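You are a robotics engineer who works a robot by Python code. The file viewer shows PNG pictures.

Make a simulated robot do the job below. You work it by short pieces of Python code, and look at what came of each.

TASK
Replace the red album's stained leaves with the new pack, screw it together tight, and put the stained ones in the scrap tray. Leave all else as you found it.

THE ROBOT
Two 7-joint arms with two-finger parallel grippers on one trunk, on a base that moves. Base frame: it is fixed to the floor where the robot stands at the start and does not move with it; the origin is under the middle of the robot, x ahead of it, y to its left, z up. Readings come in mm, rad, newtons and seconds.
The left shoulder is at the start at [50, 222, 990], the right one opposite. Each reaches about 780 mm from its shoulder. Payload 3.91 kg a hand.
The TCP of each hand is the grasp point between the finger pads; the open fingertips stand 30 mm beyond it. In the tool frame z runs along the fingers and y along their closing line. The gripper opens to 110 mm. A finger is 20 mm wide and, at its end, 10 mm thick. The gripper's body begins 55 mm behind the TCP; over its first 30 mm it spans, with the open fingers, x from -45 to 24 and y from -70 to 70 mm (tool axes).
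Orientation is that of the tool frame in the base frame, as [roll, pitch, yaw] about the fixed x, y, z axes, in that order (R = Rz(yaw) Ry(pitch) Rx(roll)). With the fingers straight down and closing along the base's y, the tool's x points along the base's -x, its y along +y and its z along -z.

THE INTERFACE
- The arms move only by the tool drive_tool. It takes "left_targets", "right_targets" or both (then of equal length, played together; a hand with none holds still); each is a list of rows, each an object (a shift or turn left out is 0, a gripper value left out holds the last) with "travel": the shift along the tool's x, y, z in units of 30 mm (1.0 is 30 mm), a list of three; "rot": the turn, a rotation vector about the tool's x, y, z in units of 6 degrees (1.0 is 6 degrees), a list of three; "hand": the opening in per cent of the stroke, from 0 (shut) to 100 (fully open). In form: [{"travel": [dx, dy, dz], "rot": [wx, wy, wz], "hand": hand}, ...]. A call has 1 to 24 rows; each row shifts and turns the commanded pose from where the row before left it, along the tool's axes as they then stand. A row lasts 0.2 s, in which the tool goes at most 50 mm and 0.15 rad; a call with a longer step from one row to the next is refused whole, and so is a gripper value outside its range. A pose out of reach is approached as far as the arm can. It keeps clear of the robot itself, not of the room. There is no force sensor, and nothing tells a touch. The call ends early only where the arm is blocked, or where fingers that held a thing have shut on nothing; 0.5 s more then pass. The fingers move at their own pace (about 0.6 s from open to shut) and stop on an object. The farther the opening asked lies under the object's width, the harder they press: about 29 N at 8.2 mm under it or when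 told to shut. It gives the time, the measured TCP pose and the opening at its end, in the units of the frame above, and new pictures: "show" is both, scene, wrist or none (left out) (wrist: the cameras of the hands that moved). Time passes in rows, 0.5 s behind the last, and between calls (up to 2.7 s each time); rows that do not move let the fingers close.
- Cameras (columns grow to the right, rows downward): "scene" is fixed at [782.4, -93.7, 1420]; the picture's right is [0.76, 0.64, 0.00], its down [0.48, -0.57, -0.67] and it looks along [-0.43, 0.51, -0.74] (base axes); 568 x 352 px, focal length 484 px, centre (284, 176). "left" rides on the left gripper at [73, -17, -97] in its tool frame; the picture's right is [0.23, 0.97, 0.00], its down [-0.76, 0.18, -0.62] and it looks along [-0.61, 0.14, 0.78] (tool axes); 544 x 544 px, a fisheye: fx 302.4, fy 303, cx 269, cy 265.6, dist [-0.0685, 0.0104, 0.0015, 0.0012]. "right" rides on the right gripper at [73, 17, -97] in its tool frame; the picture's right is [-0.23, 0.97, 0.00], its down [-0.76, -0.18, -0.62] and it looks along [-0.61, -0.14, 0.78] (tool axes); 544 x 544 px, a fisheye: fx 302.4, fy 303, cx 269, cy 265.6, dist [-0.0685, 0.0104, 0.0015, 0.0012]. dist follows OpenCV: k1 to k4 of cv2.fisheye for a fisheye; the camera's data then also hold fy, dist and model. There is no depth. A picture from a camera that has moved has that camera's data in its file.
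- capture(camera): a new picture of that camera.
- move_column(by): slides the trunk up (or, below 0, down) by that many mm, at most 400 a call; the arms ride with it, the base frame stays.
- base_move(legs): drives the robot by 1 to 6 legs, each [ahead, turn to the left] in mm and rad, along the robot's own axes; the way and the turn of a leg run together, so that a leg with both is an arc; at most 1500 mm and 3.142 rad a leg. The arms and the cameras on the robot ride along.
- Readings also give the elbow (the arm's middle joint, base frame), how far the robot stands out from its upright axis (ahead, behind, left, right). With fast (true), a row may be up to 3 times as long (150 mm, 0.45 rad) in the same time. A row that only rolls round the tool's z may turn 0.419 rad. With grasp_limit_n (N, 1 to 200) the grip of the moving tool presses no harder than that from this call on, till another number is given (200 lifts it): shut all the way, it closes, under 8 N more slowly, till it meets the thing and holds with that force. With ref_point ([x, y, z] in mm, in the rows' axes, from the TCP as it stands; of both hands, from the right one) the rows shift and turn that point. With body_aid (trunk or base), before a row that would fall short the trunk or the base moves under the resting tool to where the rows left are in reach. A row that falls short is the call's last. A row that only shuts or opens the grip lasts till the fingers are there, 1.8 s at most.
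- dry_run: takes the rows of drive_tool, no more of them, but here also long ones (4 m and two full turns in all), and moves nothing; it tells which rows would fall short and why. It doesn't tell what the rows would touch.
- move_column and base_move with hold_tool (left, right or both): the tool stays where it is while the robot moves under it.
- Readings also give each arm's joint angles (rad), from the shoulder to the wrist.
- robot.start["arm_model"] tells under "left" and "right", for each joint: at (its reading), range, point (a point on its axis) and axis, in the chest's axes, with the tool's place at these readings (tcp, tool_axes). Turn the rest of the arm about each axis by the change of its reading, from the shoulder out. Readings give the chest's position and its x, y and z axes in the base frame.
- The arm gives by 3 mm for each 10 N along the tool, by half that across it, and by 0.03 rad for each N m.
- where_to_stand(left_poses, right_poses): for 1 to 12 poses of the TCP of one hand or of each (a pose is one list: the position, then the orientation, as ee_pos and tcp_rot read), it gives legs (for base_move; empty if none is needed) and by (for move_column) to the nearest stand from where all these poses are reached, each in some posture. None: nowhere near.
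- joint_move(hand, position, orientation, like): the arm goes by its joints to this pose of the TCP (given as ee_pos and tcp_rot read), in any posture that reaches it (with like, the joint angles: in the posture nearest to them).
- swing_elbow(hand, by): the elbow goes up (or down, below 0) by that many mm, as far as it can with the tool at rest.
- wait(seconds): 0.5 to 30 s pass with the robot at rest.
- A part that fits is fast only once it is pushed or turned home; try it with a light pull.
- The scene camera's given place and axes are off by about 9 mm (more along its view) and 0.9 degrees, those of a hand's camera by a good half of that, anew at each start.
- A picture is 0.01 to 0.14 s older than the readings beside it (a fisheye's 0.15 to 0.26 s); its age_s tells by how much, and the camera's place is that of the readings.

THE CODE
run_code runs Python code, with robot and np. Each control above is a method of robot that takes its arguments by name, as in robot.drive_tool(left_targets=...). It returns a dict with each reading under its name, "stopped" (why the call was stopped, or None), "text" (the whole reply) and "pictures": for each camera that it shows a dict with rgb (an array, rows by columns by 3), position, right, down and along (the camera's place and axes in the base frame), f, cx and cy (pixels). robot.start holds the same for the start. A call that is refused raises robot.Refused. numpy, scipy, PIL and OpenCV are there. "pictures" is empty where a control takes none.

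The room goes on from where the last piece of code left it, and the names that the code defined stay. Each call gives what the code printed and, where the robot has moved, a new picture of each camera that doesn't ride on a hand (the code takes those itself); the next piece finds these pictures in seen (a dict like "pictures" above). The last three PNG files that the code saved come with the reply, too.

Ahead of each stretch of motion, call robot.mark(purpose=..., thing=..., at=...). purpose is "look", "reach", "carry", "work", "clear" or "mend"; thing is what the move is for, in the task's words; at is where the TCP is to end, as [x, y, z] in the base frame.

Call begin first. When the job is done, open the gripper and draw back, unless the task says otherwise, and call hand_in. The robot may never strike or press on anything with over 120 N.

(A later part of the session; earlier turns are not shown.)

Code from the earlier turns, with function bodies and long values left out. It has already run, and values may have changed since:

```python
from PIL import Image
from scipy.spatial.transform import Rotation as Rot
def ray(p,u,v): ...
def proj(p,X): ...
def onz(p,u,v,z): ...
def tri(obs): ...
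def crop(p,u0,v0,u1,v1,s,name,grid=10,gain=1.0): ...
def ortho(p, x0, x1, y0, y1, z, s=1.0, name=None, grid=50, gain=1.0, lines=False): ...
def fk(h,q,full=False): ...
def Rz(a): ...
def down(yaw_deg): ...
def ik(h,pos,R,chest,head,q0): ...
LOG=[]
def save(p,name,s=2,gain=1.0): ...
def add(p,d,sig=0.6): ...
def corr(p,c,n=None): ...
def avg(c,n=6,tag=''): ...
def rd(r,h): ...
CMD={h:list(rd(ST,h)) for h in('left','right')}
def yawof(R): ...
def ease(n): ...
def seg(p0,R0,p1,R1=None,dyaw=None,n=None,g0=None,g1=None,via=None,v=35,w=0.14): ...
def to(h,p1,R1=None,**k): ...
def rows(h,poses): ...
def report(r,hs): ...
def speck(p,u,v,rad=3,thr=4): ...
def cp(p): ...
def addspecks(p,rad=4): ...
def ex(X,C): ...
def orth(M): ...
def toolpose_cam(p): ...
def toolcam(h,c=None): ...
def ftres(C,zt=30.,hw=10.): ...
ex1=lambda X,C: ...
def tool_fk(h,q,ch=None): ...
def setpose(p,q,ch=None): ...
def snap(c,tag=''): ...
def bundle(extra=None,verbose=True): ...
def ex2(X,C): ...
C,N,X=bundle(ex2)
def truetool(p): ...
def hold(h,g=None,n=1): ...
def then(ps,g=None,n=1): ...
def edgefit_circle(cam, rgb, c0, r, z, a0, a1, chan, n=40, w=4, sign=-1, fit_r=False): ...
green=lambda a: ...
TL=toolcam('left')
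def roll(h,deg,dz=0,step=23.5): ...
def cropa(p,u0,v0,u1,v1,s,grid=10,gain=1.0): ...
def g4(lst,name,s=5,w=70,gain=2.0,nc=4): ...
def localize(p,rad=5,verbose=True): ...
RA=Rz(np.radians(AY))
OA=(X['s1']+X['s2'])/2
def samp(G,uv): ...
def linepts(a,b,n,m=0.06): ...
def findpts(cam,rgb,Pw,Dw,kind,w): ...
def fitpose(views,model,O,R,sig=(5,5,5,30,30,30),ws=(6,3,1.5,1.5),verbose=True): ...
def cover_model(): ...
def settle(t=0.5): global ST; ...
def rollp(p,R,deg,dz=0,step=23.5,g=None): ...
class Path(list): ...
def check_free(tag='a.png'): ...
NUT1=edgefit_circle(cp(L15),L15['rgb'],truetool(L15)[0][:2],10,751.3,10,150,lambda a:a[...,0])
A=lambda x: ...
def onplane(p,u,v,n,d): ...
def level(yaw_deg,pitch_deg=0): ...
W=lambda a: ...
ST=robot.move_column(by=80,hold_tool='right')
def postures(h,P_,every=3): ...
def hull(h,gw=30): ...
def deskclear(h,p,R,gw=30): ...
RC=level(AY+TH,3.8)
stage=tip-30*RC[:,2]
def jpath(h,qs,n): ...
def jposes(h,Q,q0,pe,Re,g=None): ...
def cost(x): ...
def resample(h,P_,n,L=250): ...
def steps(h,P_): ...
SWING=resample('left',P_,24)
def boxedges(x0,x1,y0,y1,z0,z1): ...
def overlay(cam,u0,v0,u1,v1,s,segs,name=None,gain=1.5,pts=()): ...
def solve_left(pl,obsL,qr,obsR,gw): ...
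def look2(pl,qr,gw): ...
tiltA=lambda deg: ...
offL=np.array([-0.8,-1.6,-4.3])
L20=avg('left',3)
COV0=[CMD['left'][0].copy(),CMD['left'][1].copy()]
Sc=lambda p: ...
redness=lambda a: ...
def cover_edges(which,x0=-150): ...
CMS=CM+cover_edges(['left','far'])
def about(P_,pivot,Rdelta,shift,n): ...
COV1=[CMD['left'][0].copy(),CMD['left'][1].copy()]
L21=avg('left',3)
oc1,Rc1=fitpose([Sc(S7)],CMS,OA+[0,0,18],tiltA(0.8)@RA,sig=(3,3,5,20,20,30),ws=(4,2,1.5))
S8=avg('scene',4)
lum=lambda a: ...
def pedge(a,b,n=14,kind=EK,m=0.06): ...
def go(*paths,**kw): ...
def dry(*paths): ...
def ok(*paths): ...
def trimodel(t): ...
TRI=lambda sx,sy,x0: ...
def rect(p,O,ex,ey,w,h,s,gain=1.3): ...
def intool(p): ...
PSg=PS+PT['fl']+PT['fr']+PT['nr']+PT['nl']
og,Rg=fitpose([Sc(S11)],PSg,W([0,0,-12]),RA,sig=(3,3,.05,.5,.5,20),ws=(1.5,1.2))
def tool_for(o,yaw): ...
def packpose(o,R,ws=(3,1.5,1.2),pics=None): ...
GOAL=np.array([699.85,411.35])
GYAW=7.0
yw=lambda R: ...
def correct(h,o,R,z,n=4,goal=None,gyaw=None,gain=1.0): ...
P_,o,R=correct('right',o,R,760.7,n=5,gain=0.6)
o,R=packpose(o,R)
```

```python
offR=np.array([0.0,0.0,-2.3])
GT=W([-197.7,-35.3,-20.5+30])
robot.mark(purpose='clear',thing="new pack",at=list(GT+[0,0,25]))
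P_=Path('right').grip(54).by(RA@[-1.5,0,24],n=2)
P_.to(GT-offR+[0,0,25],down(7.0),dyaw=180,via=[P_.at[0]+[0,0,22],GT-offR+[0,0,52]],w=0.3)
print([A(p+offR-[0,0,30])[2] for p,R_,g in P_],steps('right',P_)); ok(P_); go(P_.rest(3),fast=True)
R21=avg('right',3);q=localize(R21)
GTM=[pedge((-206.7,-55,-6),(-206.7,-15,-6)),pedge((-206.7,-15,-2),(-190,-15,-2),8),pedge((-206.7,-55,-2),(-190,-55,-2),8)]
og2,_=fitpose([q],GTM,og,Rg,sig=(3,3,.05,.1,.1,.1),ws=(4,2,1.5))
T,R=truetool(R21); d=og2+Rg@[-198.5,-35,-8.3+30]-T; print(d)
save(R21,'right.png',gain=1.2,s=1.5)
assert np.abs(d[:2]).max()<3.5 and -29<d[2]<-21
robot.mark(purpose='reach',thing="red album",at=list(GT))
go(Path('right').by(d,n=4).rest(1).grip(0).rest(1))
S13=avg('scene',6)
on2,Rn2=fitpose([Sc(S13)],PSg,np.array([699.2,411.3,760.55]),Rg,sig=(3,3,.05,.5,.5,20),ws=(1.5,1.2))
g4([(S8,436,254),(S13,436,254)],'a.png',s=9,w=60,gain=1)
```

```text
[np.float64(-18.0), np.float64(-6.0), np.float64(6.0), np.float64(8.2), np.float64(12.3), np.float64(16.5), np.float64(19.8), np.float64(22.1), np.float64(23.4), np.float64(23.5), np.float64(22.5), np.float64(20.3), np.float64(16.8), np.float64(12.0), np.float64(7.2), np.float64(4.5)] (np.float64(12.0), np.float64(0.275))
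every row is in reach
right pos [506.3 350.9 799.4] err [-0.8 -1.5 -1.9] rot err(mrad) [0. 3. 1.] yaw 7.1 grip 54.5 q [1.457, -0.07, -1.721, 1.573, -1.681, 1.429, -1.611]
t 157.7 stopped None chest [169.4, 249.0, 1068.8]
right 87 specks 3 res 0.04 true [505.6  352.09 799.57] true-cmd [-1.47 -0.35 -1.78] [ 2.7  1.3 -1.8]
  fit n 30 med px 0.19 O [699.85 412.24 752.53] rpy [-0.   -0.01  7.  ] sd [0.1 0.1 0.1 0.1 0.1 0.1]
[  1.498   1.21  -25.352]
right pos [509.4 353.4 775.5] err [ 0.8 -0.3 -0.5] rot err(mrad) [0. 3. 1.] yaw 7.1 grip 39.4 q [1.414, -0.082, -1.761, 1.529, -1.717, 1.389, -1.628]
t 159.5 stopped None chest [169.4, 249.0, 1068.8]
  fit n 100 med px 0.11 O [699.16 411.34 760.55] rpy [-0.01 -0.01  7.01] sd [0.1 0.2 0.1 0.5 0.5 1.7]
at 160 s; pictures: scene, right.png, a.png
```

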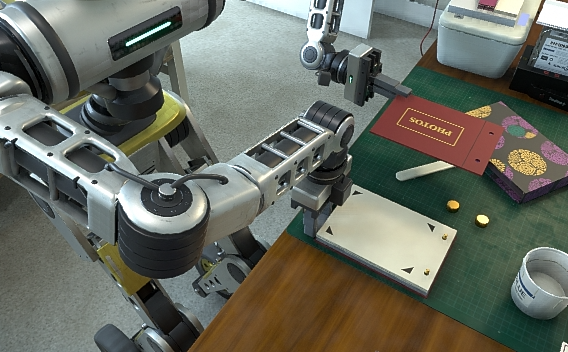

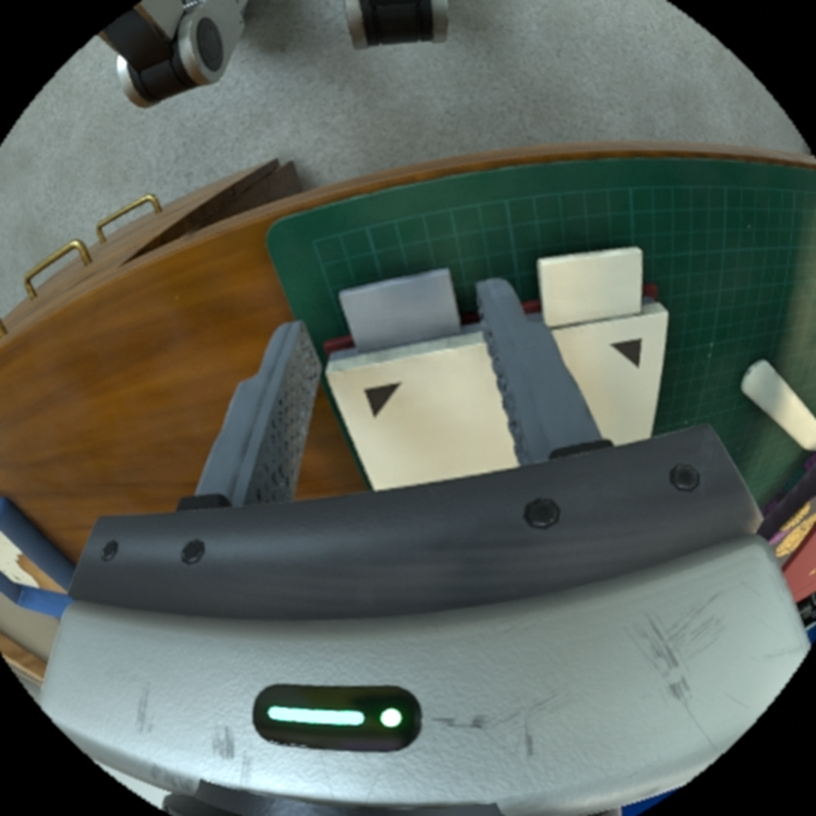

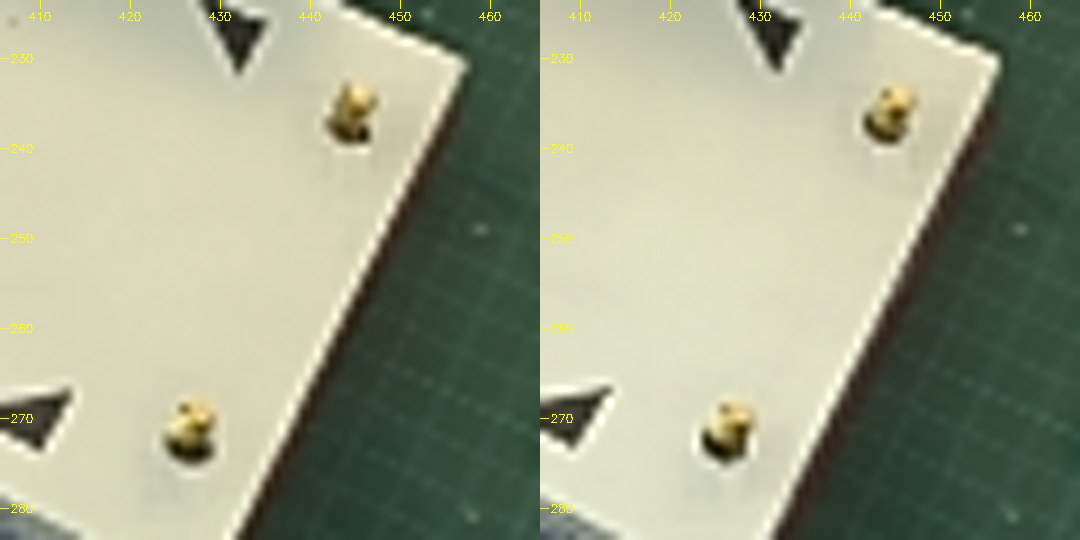

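```python
robot.mark(purpose='carry',thing="red album's front cover",at=list(COV0[0]))
piv=COV1[0]+COV1[1]@[0,0,22]; D=tiltA(2.5)
pe=piv+D@(COV1[0]-piv)+[0.8,0.5,6]; Re=D@COV1[1]
P_=Path('left').to(pe,Re,via=[pe+RA@[1,100,40],pe+RA@[1,0,22]],v=28)
print([round(deskclear('left',p+offL,R_,4)) for p,R_,g in P_]); assert min(deskclear('left',p+offL,R_,4) for p,R_,g in P_)>1
ok(P_); go(P_.rest(3))
CN=cover_edges(['near'])
def coverpose(o,R,ws=(4,2,1.5)):
    ps=avg('scene',6);pl=avg('left',2)
    T,Rt=pl['tool']; T1,R1_=L21['tool']
    print('by fk',T+Rt@R1_.T@(oc1-T1),Rot.from_matrix(Rt@R1_.T@Rc1).as_euler('xyz',degrees=True))
    o,R=fitpose([Sc(ps)],CMS,o,R,sig=(3,3,3,15,15,30),ws=ws)
    Image.fromarray(np.hstack([cropa(p,230,0,380,280,3,gain=1.8,grid=20) for p in(L20,L21,pl)])).save('a.png'); crop(ps,300,150,480,310,6,'b.png',gain=1.2)
    return o,R
o,R=coverpose(piv+D@(oc1-piv)+[0.8,0.5,6],D@Rc1)
```

```text
[28, 26, 23, 19, 15, 11, 6, 2, 2, 2, 3, 2]
every row is in reach
left pos [499.  454.7 792.8] err [-1.8 -1.5 -2.3] rot err(mrad) [ 0.  2. -2.] yaw 89.1 grip 2.9 q [0.195, 1.056, -1.422, 2.274, 1.894, 1.37, 0.321]
t 162.6 stopped None chest [169.4, 248.9, 1068.8]
by fk [698.801 410.819 785.989] [-0.547  2.81   6.974]
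  fit n 124 med px 0.10 O [699.04 411.35 785.06] rpy [-0.29  2.75  6.95] sd [0.1 0.6 0.8 3.2 3.7 1.7]
at 163 s; pictures: scene, a.png, b.png
```

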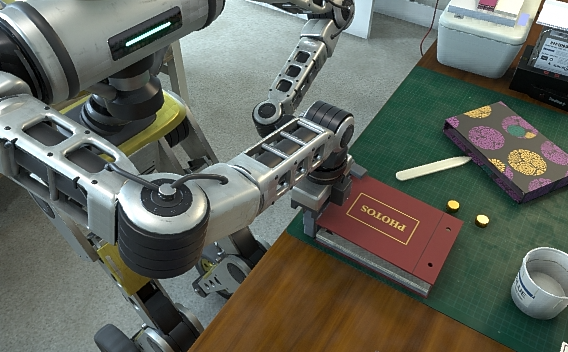

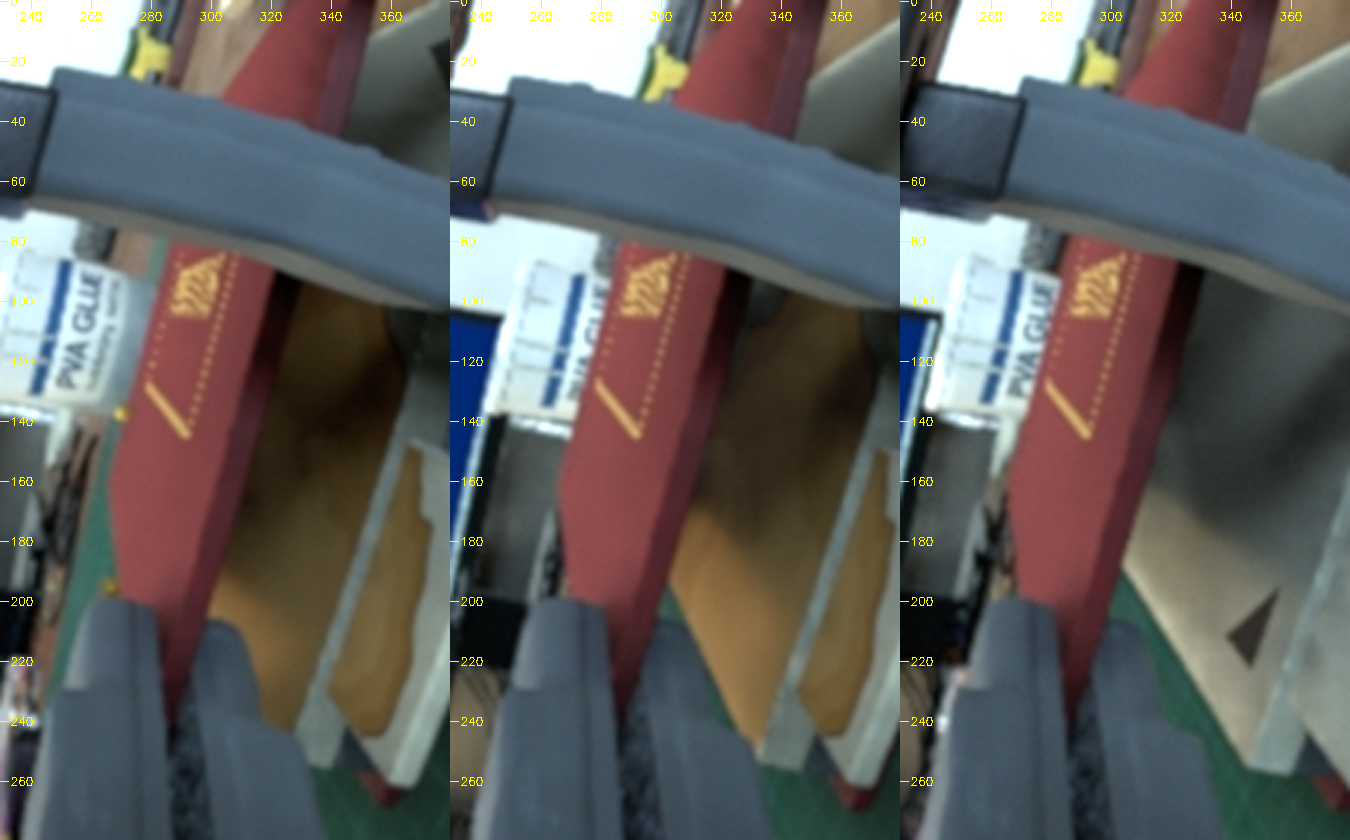

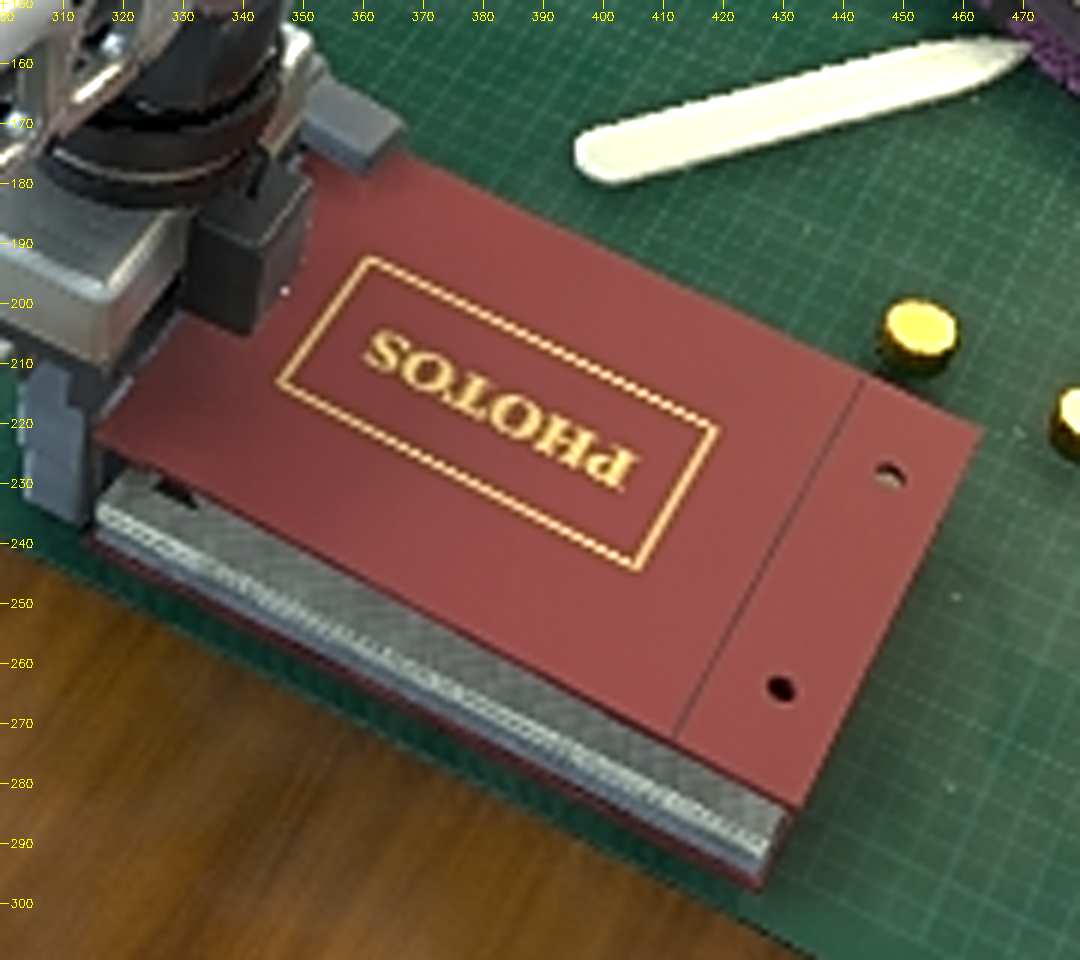

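```python
CG=np.array([699.35,411.2])
def cover_step(o,R,z,pitch,n=4,gain=1.0):
    e=Rot.from_matrix(R).as_euler('xyz',degrees=True)
    d=np.r_[(CG-o[:2])*gain,z-o[2]]; D=Rz(np.radians((7.05-e[2])*gain))@tiltA(pitch-e[1]); assert np.linalg.norm(d[:2])<5
    return about(Path('left'),o,D,d,n),o+d,D@R
P_,o,R=cover_step(o,R,777,3.7)
go(P_.rest(3)); o,R=coverpose(o,R)
```

```text
left pos [501.  454.8 790.6] err [-0.2 -1.   0.4] rot err(mrad) [ 0. -3. -0.] yaw 89.3 grip 2.9 q [0.194, 1.047, -1.421, 2.264, 1.904, 1.37, 0.319]
t 164.1 stopped None chest [169.4, 248.9, 1068.8]
by fk [699.556 411.43  779.572] [-0.429  3.384  7.263]
  fit n 124 med px 0.09 O [699.74 411.89 778.3 ] rpy [-0.14  3.41  7.25] sd [0.1 0.6 0.8 3.1 3.7 1.8]
at 164 s; pictures: scene, a.png, b.png
```

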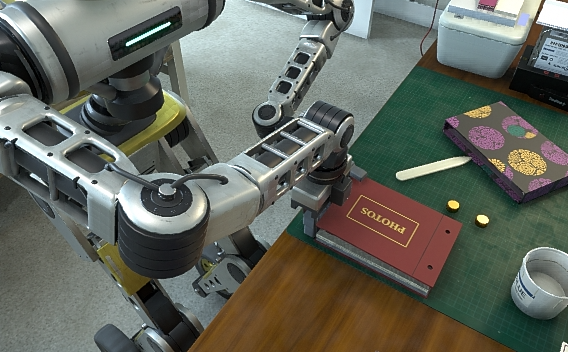

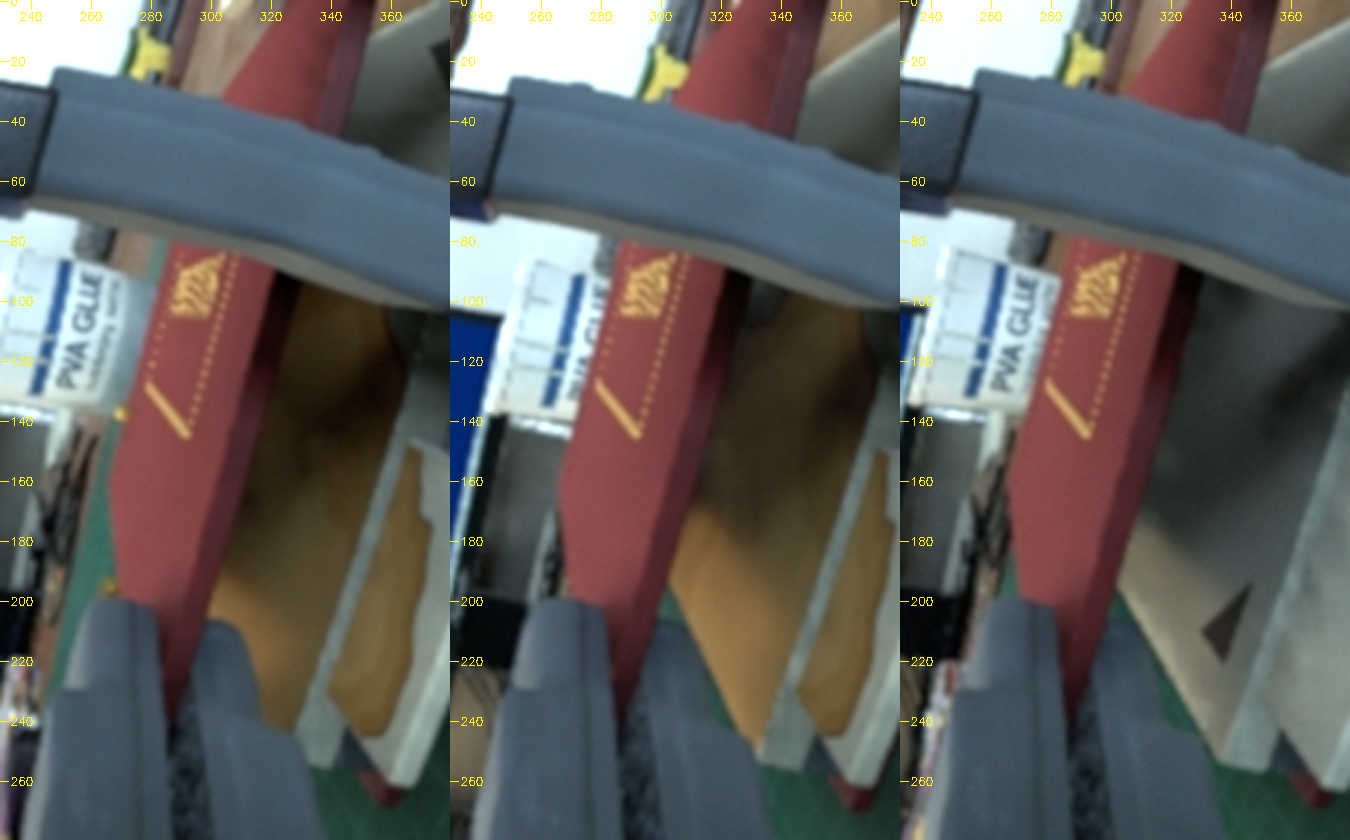

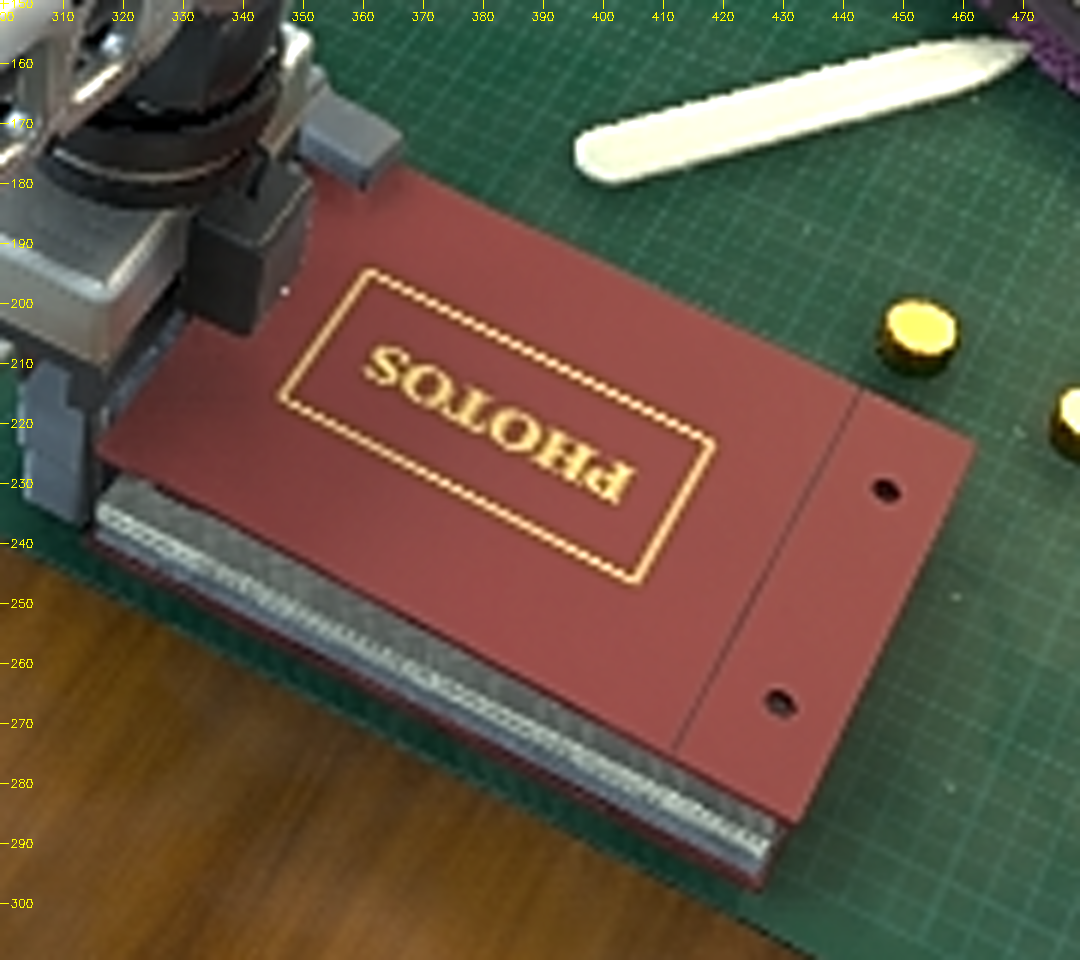

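```python
P_,o,R=cover_step(o,R,766.0,5.5,n=7,gain=0.5)
print(P_.at[0],COV0[0])
go(P_.rest(3)); o,R=coverpose(o,R)
```

```text
[501.65  455.823 784.868] [500.653 455.819 786.09 ]
left pos [500.  453.9 784.5] err [-1.7 -1.9 -0.4] rot err(mrad) [ 1. -5.  1.] yaw 89.3 grip 2.9 q [0.194, 1.044, -1.417, 2.264, 1.941, 1.356, 0.312]
t 166.2 stopped None chest [169.3, 248.9, 1068.8]
by fk [699.561 410.166 766.38 ] [-0.387  5.418  7.208]
  fit n 124 med px 0.10 O [699.73 410.32 766.86] rpy [-0.4   5.09  7.18] sd [0.1 0.6 0.8 3.1 3.7 1.8]
at 166 s; pictures: scene, a.png, b.png
```

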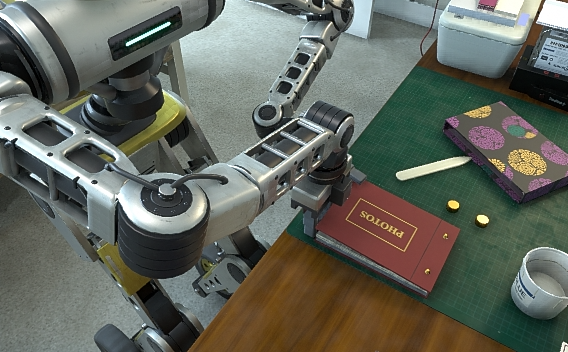

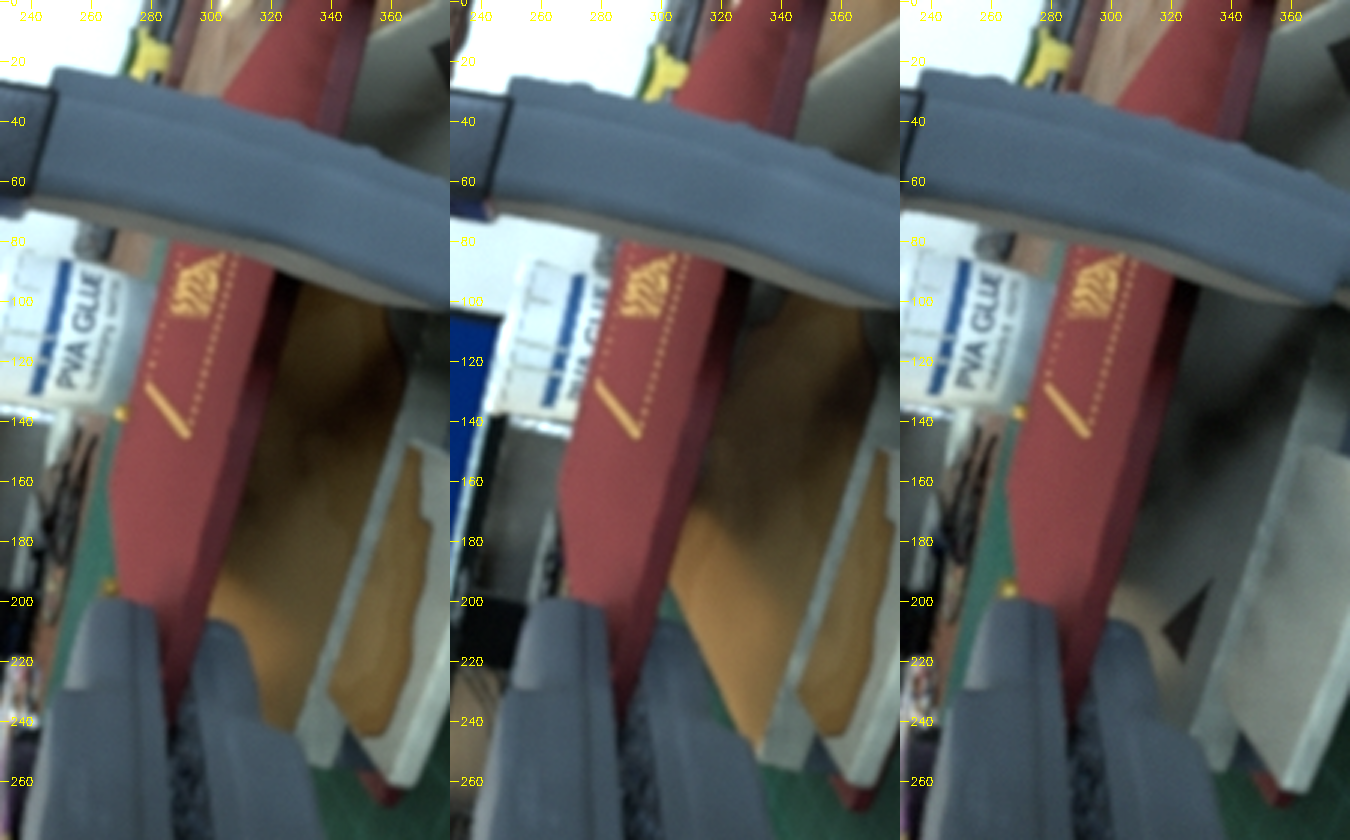

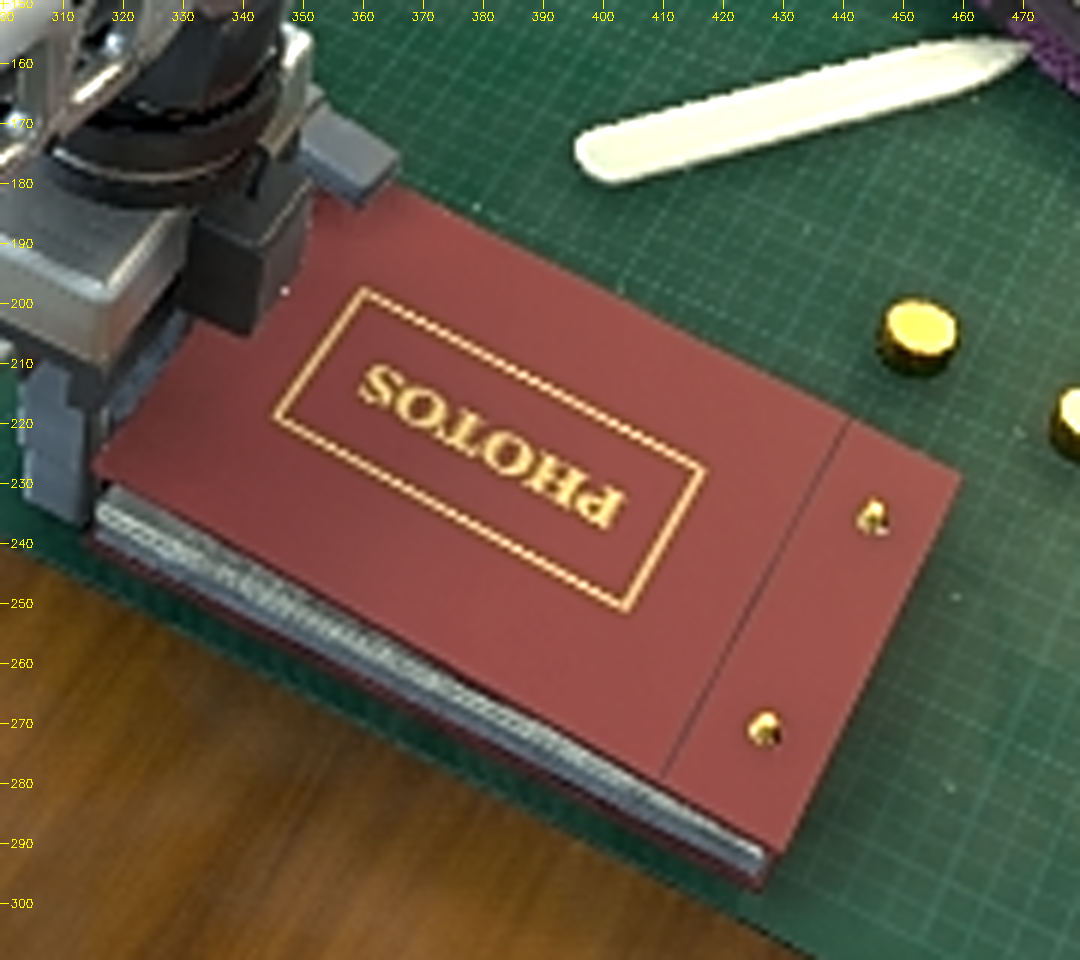

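```python
T,R=tool_fk('left',ST['left_joint angles']); off=T-CMD['left'][0]; print(off,A(T+R@[10,2,30]))
tcp=W([-183.3,59.0,8.5])-RC@[10,6.5,30]
P_=Path('left').grip(13).to(tcp-off,RC,n=6); ok(P_); go(P_.rest(3))
L26=avg('left',3);R22=avg('right',3);qr=localize(R22)
look2(L26,qr,ST['left_grip_width'])
```

```text
[-1.309 -1.602 -3.496] [-163.6   52.5   12.2]
every row is in reach
left pos [481.6 461.  784.9] err [-0.7 -0.8 -0.1] rot err(mrad) [-1.  5.  5.] yaw 85.5 grip 13.5 q [0.159, 1.117, -1.452, 2.276, 1.834, 1.323, 0.382]
t 168.6 stopped None chest [169.4, 248.9, 1068.8]
right 96 specks 1 res 0.07 true [508.74 353.45 773.82] true-cmd [ 0.17 -0.2  -2.18] [ 2.7  2.3 -1.6]
fk [481.47  459.87  782.188] [array([-182.8,   58.7,    8.8]), array([-178.8,   78.3,    8.8])]
at 169 s; pictures: scene, a.png
```

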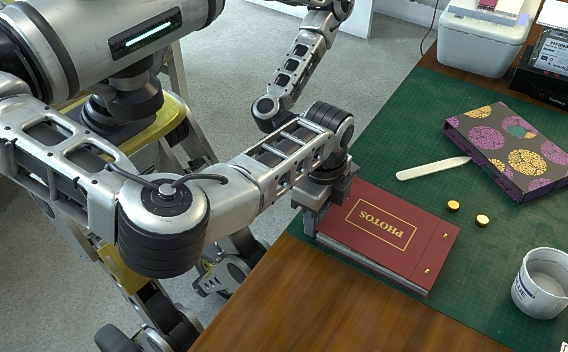

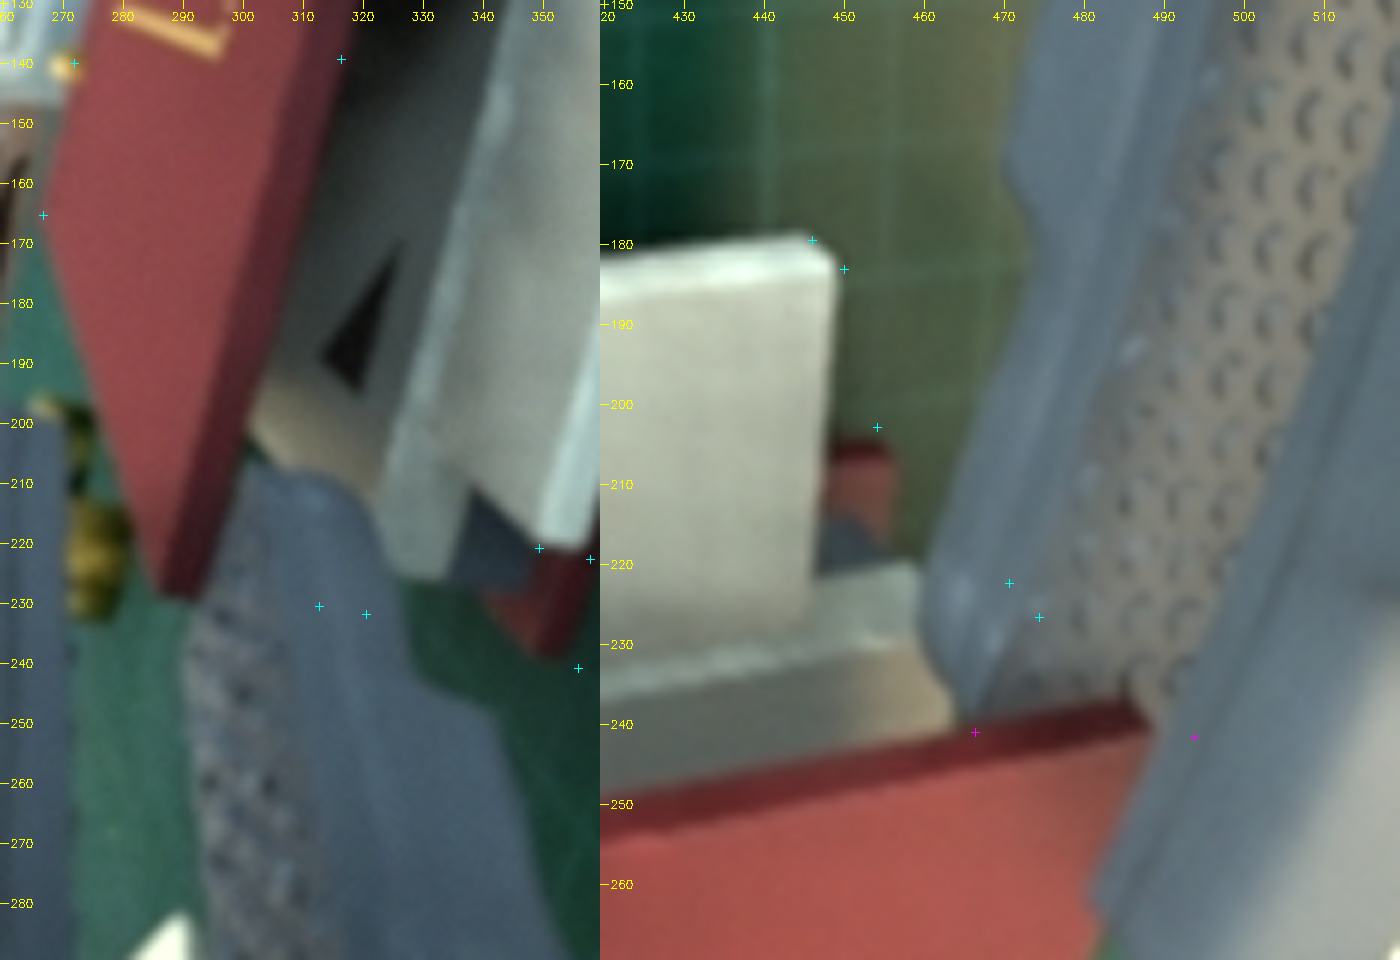

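```python
P_=Path('left').by(RA@[-0.7,0,-14],n=6).rest(1).by(-RC[:,2]*8,n=1)
P_.to(stage,RC,via=[stage+[8,-5,-10]],n=3)
print([round(deskclear('left',p+offL,R_,13)) for p,R_,g in P_]); assert min(deskclear('left',p+offL,R_,13) for p,R_,g in P_)>3
ok(P_); go(P_.rest(1))
S14=avg('scene',5);R23=avg('right',2);L27=avg('left',2)
ocv,Rcv=fitpose([Sc(S14)],CMS,OA,RA,sig=(5,5,3,10,10,30),ws=(2,1.5))
save(L27,'left.png',gain=1.5,s=1.5);save(R23,'right.png',gain=1.3,s=1.5)
```

```text
[17, 16, 13, 9, 7, 6, 6, 6, 7, 12, 16]
every row is in reach
left pos [443.8 470.2 780.8] err [-1.2 -1.9 -0.7] rot err(mrad) [1. 5. 5.] yaw 85.5 grip 13.5 q [0.065, 1.164, -1.497, 2.292, 1.712, 1.393, 0.431]
t 171.1 stopped None chest [169.3, 248.9, 1068.8]
  fit n 124 med px 0.09 O [698.31 411.15 765.71] rpy [-0.41  0.01  6.98] sd [0.2 0.7 0.9 3.4 3.5 1.8]
at 171 s; pictures: scene, left.png, right.png
```

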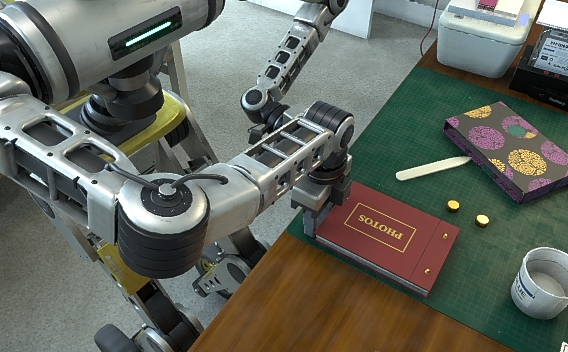

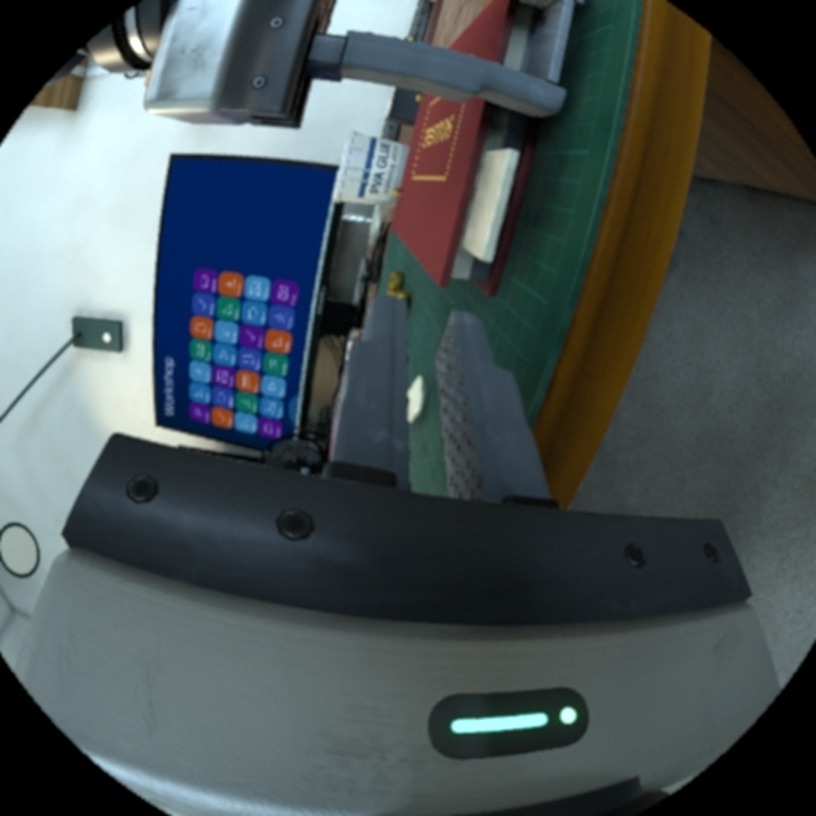

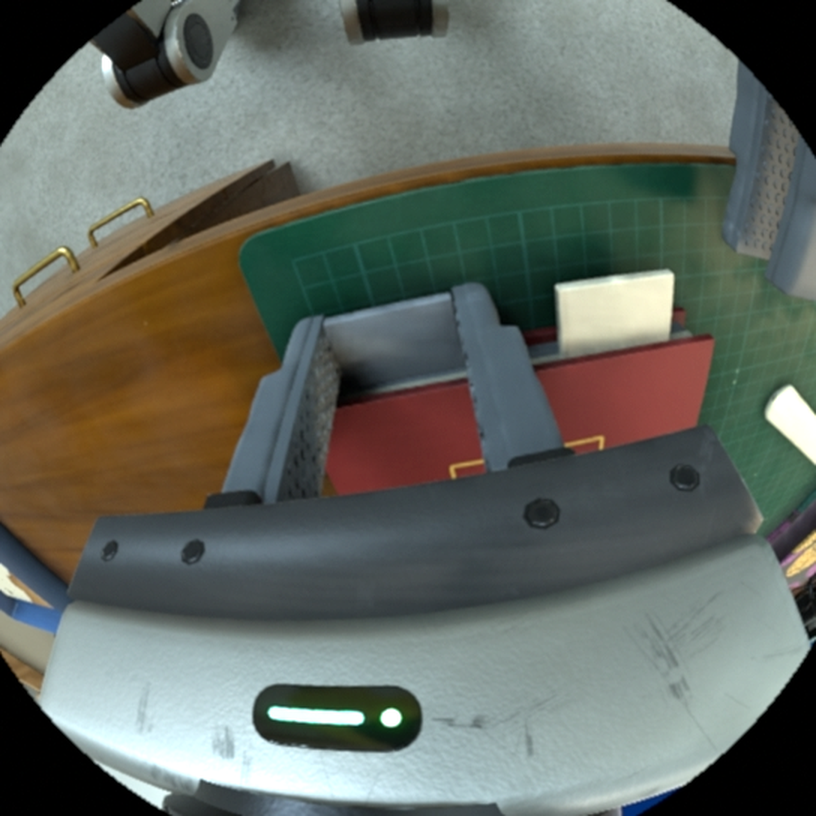

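```python
offL=np.array([-1.0,-0.8,-2.8])
N1=np.r_[NUT1[0],772.2]
robot.mark(purpose='reach',thing="red album's right screw",at=list(N1))
rev=[(p,R) for p,R,g in SWING[:-1]][::-1]+[(np.array([726,541,852.2]),down(80))]
P_=Path('left'); n=len(rev); end=N1-offL+[0,0,24]
for i,(p,R) in enumerate(rev):
    t=np.clip((i-(n-11))/10,0,1); w=t*t*(3-2*t)
    P_.append((p+(end-rev[-1][0])*w,R@Rot.from_rotvec([0,0,-np.radians(35)*w]).as_matrix(),40))
print(steps('left',P_),[round(deskclear('left',p+offL,R_,40)) for p,R_,g in P_],yawof(P_.at[1]))
assert min(deskclear('left',p+offL,R_,40) for p,R_,g in P_)>4
ok(P_); go(P_); settle()
def nutpos(c0,z=751.3):
    p=avg('left',3); q=localize(p); c,r_,e=edgefit_circle(q,p['rgb'],c0,9.7,z,0,350,lambda a:a[...,0],fit_r=True,w=3)
    y=yawof(truetool(p)[1]); c2=edgefit_circle(q,p['rgb'],c,10,z,y-70,y+70,lambda a:a[...,0],w=2)[0]
    print('nut',c,r_,e,c2); return p,c,c2
L28,c,c2=nutpos(NUT1[0]); save(L28,'left.png',gain=1.5)
```

```text
(np.float64(26.4), np.float64(0.16)) [13, 32, 21, 35, 47, 53, 57, 59, 62, 63, 66, 69, 67, 67, 66, 63, 59, 53, 47, 41, 35, 30, 27, 26] 115.0
every row is in reach
Traceback (most recent call last):
  File "code65", line 12, in <module>
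    ok(P_); go(P_); settle()
            ~~^^^^
  File "code47", line 5, in go
    return _go(**{p.h:p for p in paths},**kw)
  File "code11", line 49, in go
    r=robot.drive_tool(**a,**kw); ST=r
Refused: row 18 steps farther than a row can; nothing moved
at 171 s; pictures: scene
```

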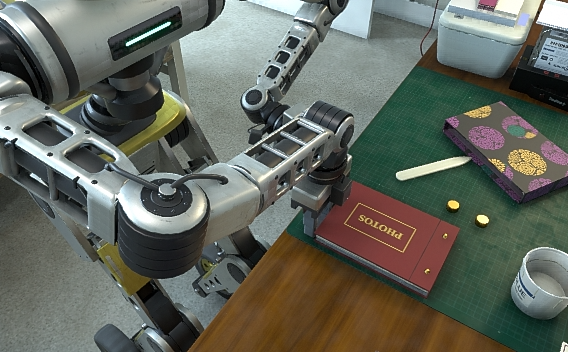

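```python
P_=resample('left',P_,24); print(steps('left',P_)); assert min(deskclear('left',p+offL,R_,40) for p,R_,g in P_)>4
ok(P_); go(P_); settle()
def nutpos(c0,z=751.3):
    p=avg('left',3); q=localize(p); c,r_,e=edgefit_circle(q,p['rgb'],c0,9.7,z,0,350,lambda a:a[...,0],fit_r=True,w=3)
    y=yawof(truetool(p)[1]); c2=edgefit_circle(q,p['rgb'],c,10,z,y-70,y+70,lambda a:a[...,0],w=2)[0]
    print('nut',c,r_,e,c2); return p,c,c2
L28,c,c2=nutpos(NUT1[0]); save(L28,'left.png',gain=1.5)
```

```text
(np.float64(30.1), np.float64(0.121))
every row is in reach
left pos [725.5 537.8 798.9] err [-0.8 -1.3 -0.1] rot err(mrad) [-2. -1.  0.] yaw 115.0 grip 40.0 q [1.545, 0.674, -1.824, 1.126, 1.67, -1.318, 2.457]
t 176.6 stopped None chest [169.4, 248.9, 1069.0]
left 100 specks 10 res 0.12 true [725.97 536.08 798.43] true-cmd [-0.31 -2.98 -0.57] [-1.5 -0.  -0.2]
nut [725.044 538.545] 9.620480817973704 0.10534965855222644 [725.122 538.224]
at 177 s; pictures: scene, left.png
```

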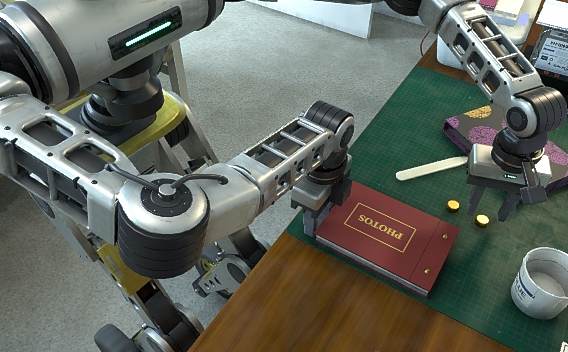

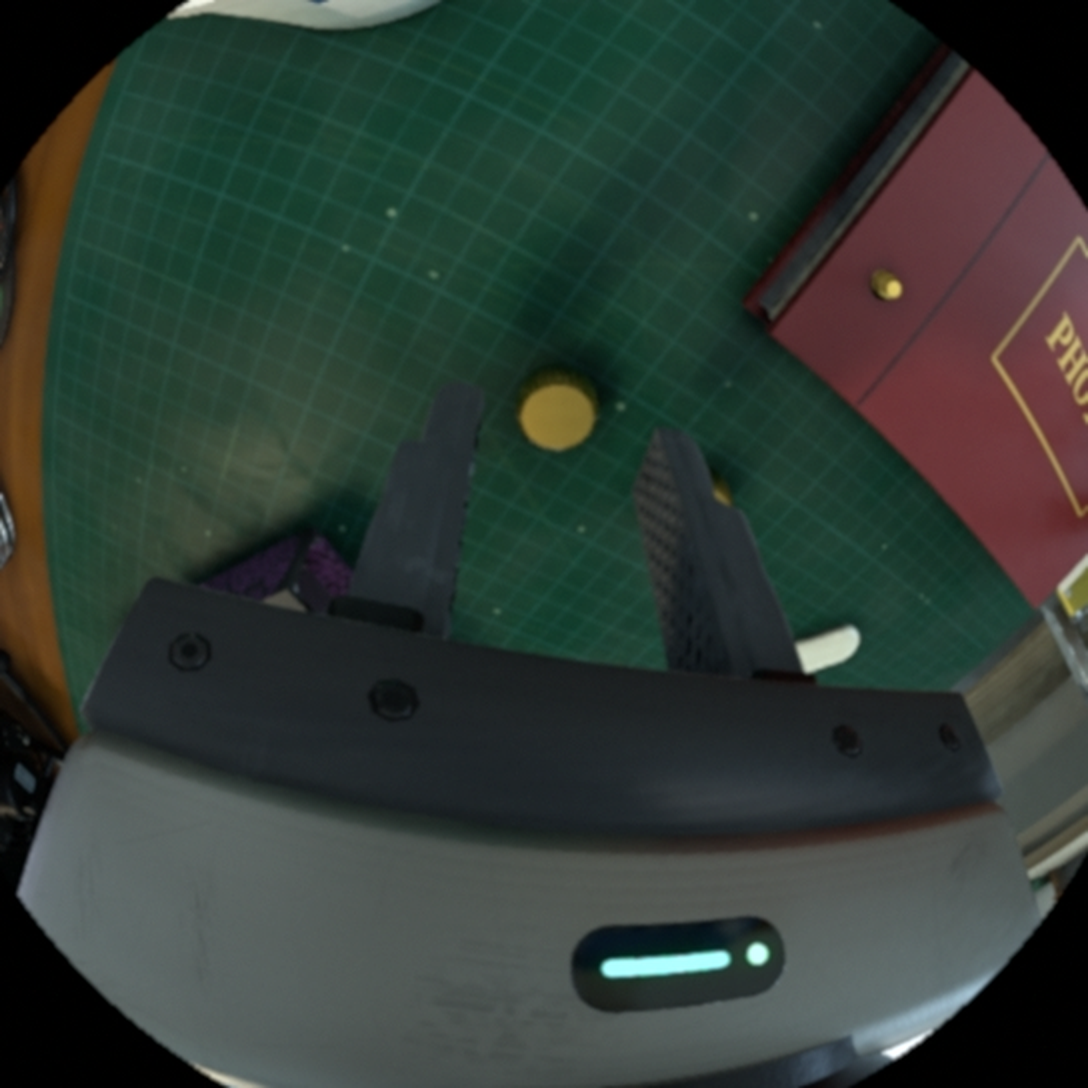

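```python
rowsA=[];rowsb=[]
for p in LOG:
    if p['cam']=='left' and p['i'] in N and 'tool' in p and p['tool'][1][2,2]<-0.99 and p['i'] not in(1,17,19,20,43):
        T,R=truetool(p); d=T-p['tool'][0]; print(p['i'],round(yawof(R)),d.round(2),np.round(1000*Rot.from_matrix(R@p['tool'][1].T).as_rotvec(),1))
        rowsA.append(np.c_[np.eye(2),R[:2,:2]]);rowsb.append(d[:2])
sol=np.linalg.lstsq(np.vstack(rowsA),np.concatenate(rowsb),rcond=None)[0];print('bias',sol[:2],'delta tool',sol[2:])
```

```text
4 0 [ 0.95 -1.08 -0.23] [-1.6 -1.4 -3.8]
9 -99 [ 0.38  1.04 -0.21] [ 1.6  0.7 10.8]
12 161 [ 1.19 -1.16  0.23] [-0.7 -0.8 11.3]
15 160 [ 1.04 -0.87 -1.1 ] [-0.1 -0.8 -2.1]
21 125 [ 1.13 -0.96 -0.97] [-0.8  0.5 -0.3]
22 125 [ 1.52 -1.09 -0.5 ] [-1.3 -0.6 -2.6]
23 152 [ 1.12 -0.71 -1.39] [-0.3 -0.7 -3.5]
24 125 [ 0.91 -1.79  0.09] [-0.4  0.8 -2.4]
26 125 [ 2.25 -0.89  0.2 ] [-0.4 -1.8 -2.3]
28 125 [ 2.07 -1.47  3.3 ] [ 0.5 -0.9 -0.4]
30 125 [ 1.73 -0.69 -0.64] [-0.7 -0.3 -0.8]
32 -80 [ 1.1   0.31 -0.  ] [-0.5 -0.1  5.4]
34 -80 [0.74 0.3  0.05] [-1.5  0.7 -2.6]
35 152 [ 1.4  -1.13 -0.71] [-5.  -2.8 -2.3]
36 152 [ 1.26 -0.93 -0.66] [-1.9 -1.  -2.5]
41 120 [ 0.66 -2.    0.49] [ 0.4 -0.4 -4.6]
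44 80 [ 1.26 -1.7   1.33] [ 0.5 -1.8 -0.7]
100 115 [ 1.12 -1.65  1.7 ] [-0.3  2.9 -1.2]
bias [ 0.868 -0.674] delta tool [ 0.742 -0.09 ]
at 177 s; pictures: none, as the robot has not moved
```

```python
def nut_in_tool(p,z=20.8):
    c,r_,e=edgefit_circle(TL,p['rgb'],[-0.5,0],9.65,z,115,245,lambda a:a[...,0]+a[...,1]-2*a[...,2],w=3); return c
def pick_nut(p,c):
    T,R=truetool(p); d=np.r_[c,772.2]+R@[0.7,0,0]-T; print('move',d); assert np.abs(d[:2]).max()<5 and -32<d[2]<-18
    go(Path('left').by(d,g=32,via=[CMD['left'][0]+[d[0],d[1],-8]],n=4).rest(2).grip(0),quiet=True)
    g=snap('left');localize(g); zt=truetool(g)[0][2]-751.3; print('grip',ST['left_grip_width'],'nut top in tool z',zt,nut_in_tool(g,zt))
    assert 19.5<ST['left_grip_width']<22
    return zt,truetool(g)[0]-CMD['left'][0]
zt,off=pick_nut(L28,c)
PO=np.array([699.0,411.7]); dy=np.array([-np.sin(np.radians(7.05)),np.cos(np.radians(7.05))])
P1=PO-40*dy;P2=PO+40*dy; print(P1,P2)
robot.mark(purpose='carry',thing="red album's right screw",at=[P1[0],P1[1],802])
hov=np.r_[P1,770.5+zt+10.9+22]-[0.8,-0.3,off[2]]
P_=Path('left').by([0,0,18],n=1).to(hov,down(118),via=[CMD['left'][0]+[0,0,65],hov+[0,40,8]])
ok(P_); go(P_.rest(3))
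L29=avg('left',4);q=localize(L29);print(nut_in_tool(L29,zt))
save(L29,'left.png',gain=1.5); crop(L29,240,150,330,260,9,'a.png',gain=2)
```

```text
move [ -0.63    1.834 -26.233]
left 101 specks 8 res 0.16 true [726.02 537.94 772.55] true-cmd [ 0.38 -2.95 -0.22] [-1.7  0.1 -1. ]
grip 20.8 nut top in tool z 21.245212396537227 [-1.157  0.211]
[703.909 372.002] [694.091 451.398]
every row is in reach
left pos [702.6 371.7 824.3] err [-0.5 -0.6 -0.6] rot err(mrad) [-3. -2.  2.] yaw 118.1 grip 20.4 q [1.616, 0.407, -1.831, 1.269, 1.684, -1.349, 2.911]
t 181.5 stopped None chest [167.7, 249.8, 1067.0]
left 102 specks 5 res 0.08 true [702.18 369.75 823.85] true-cmd [-0.93 -2.55 -1.02] [-6.9 -3.2  0.2]
[-0.908  0.036]
at 182 s; pictures: scene, left.png, a.png
```

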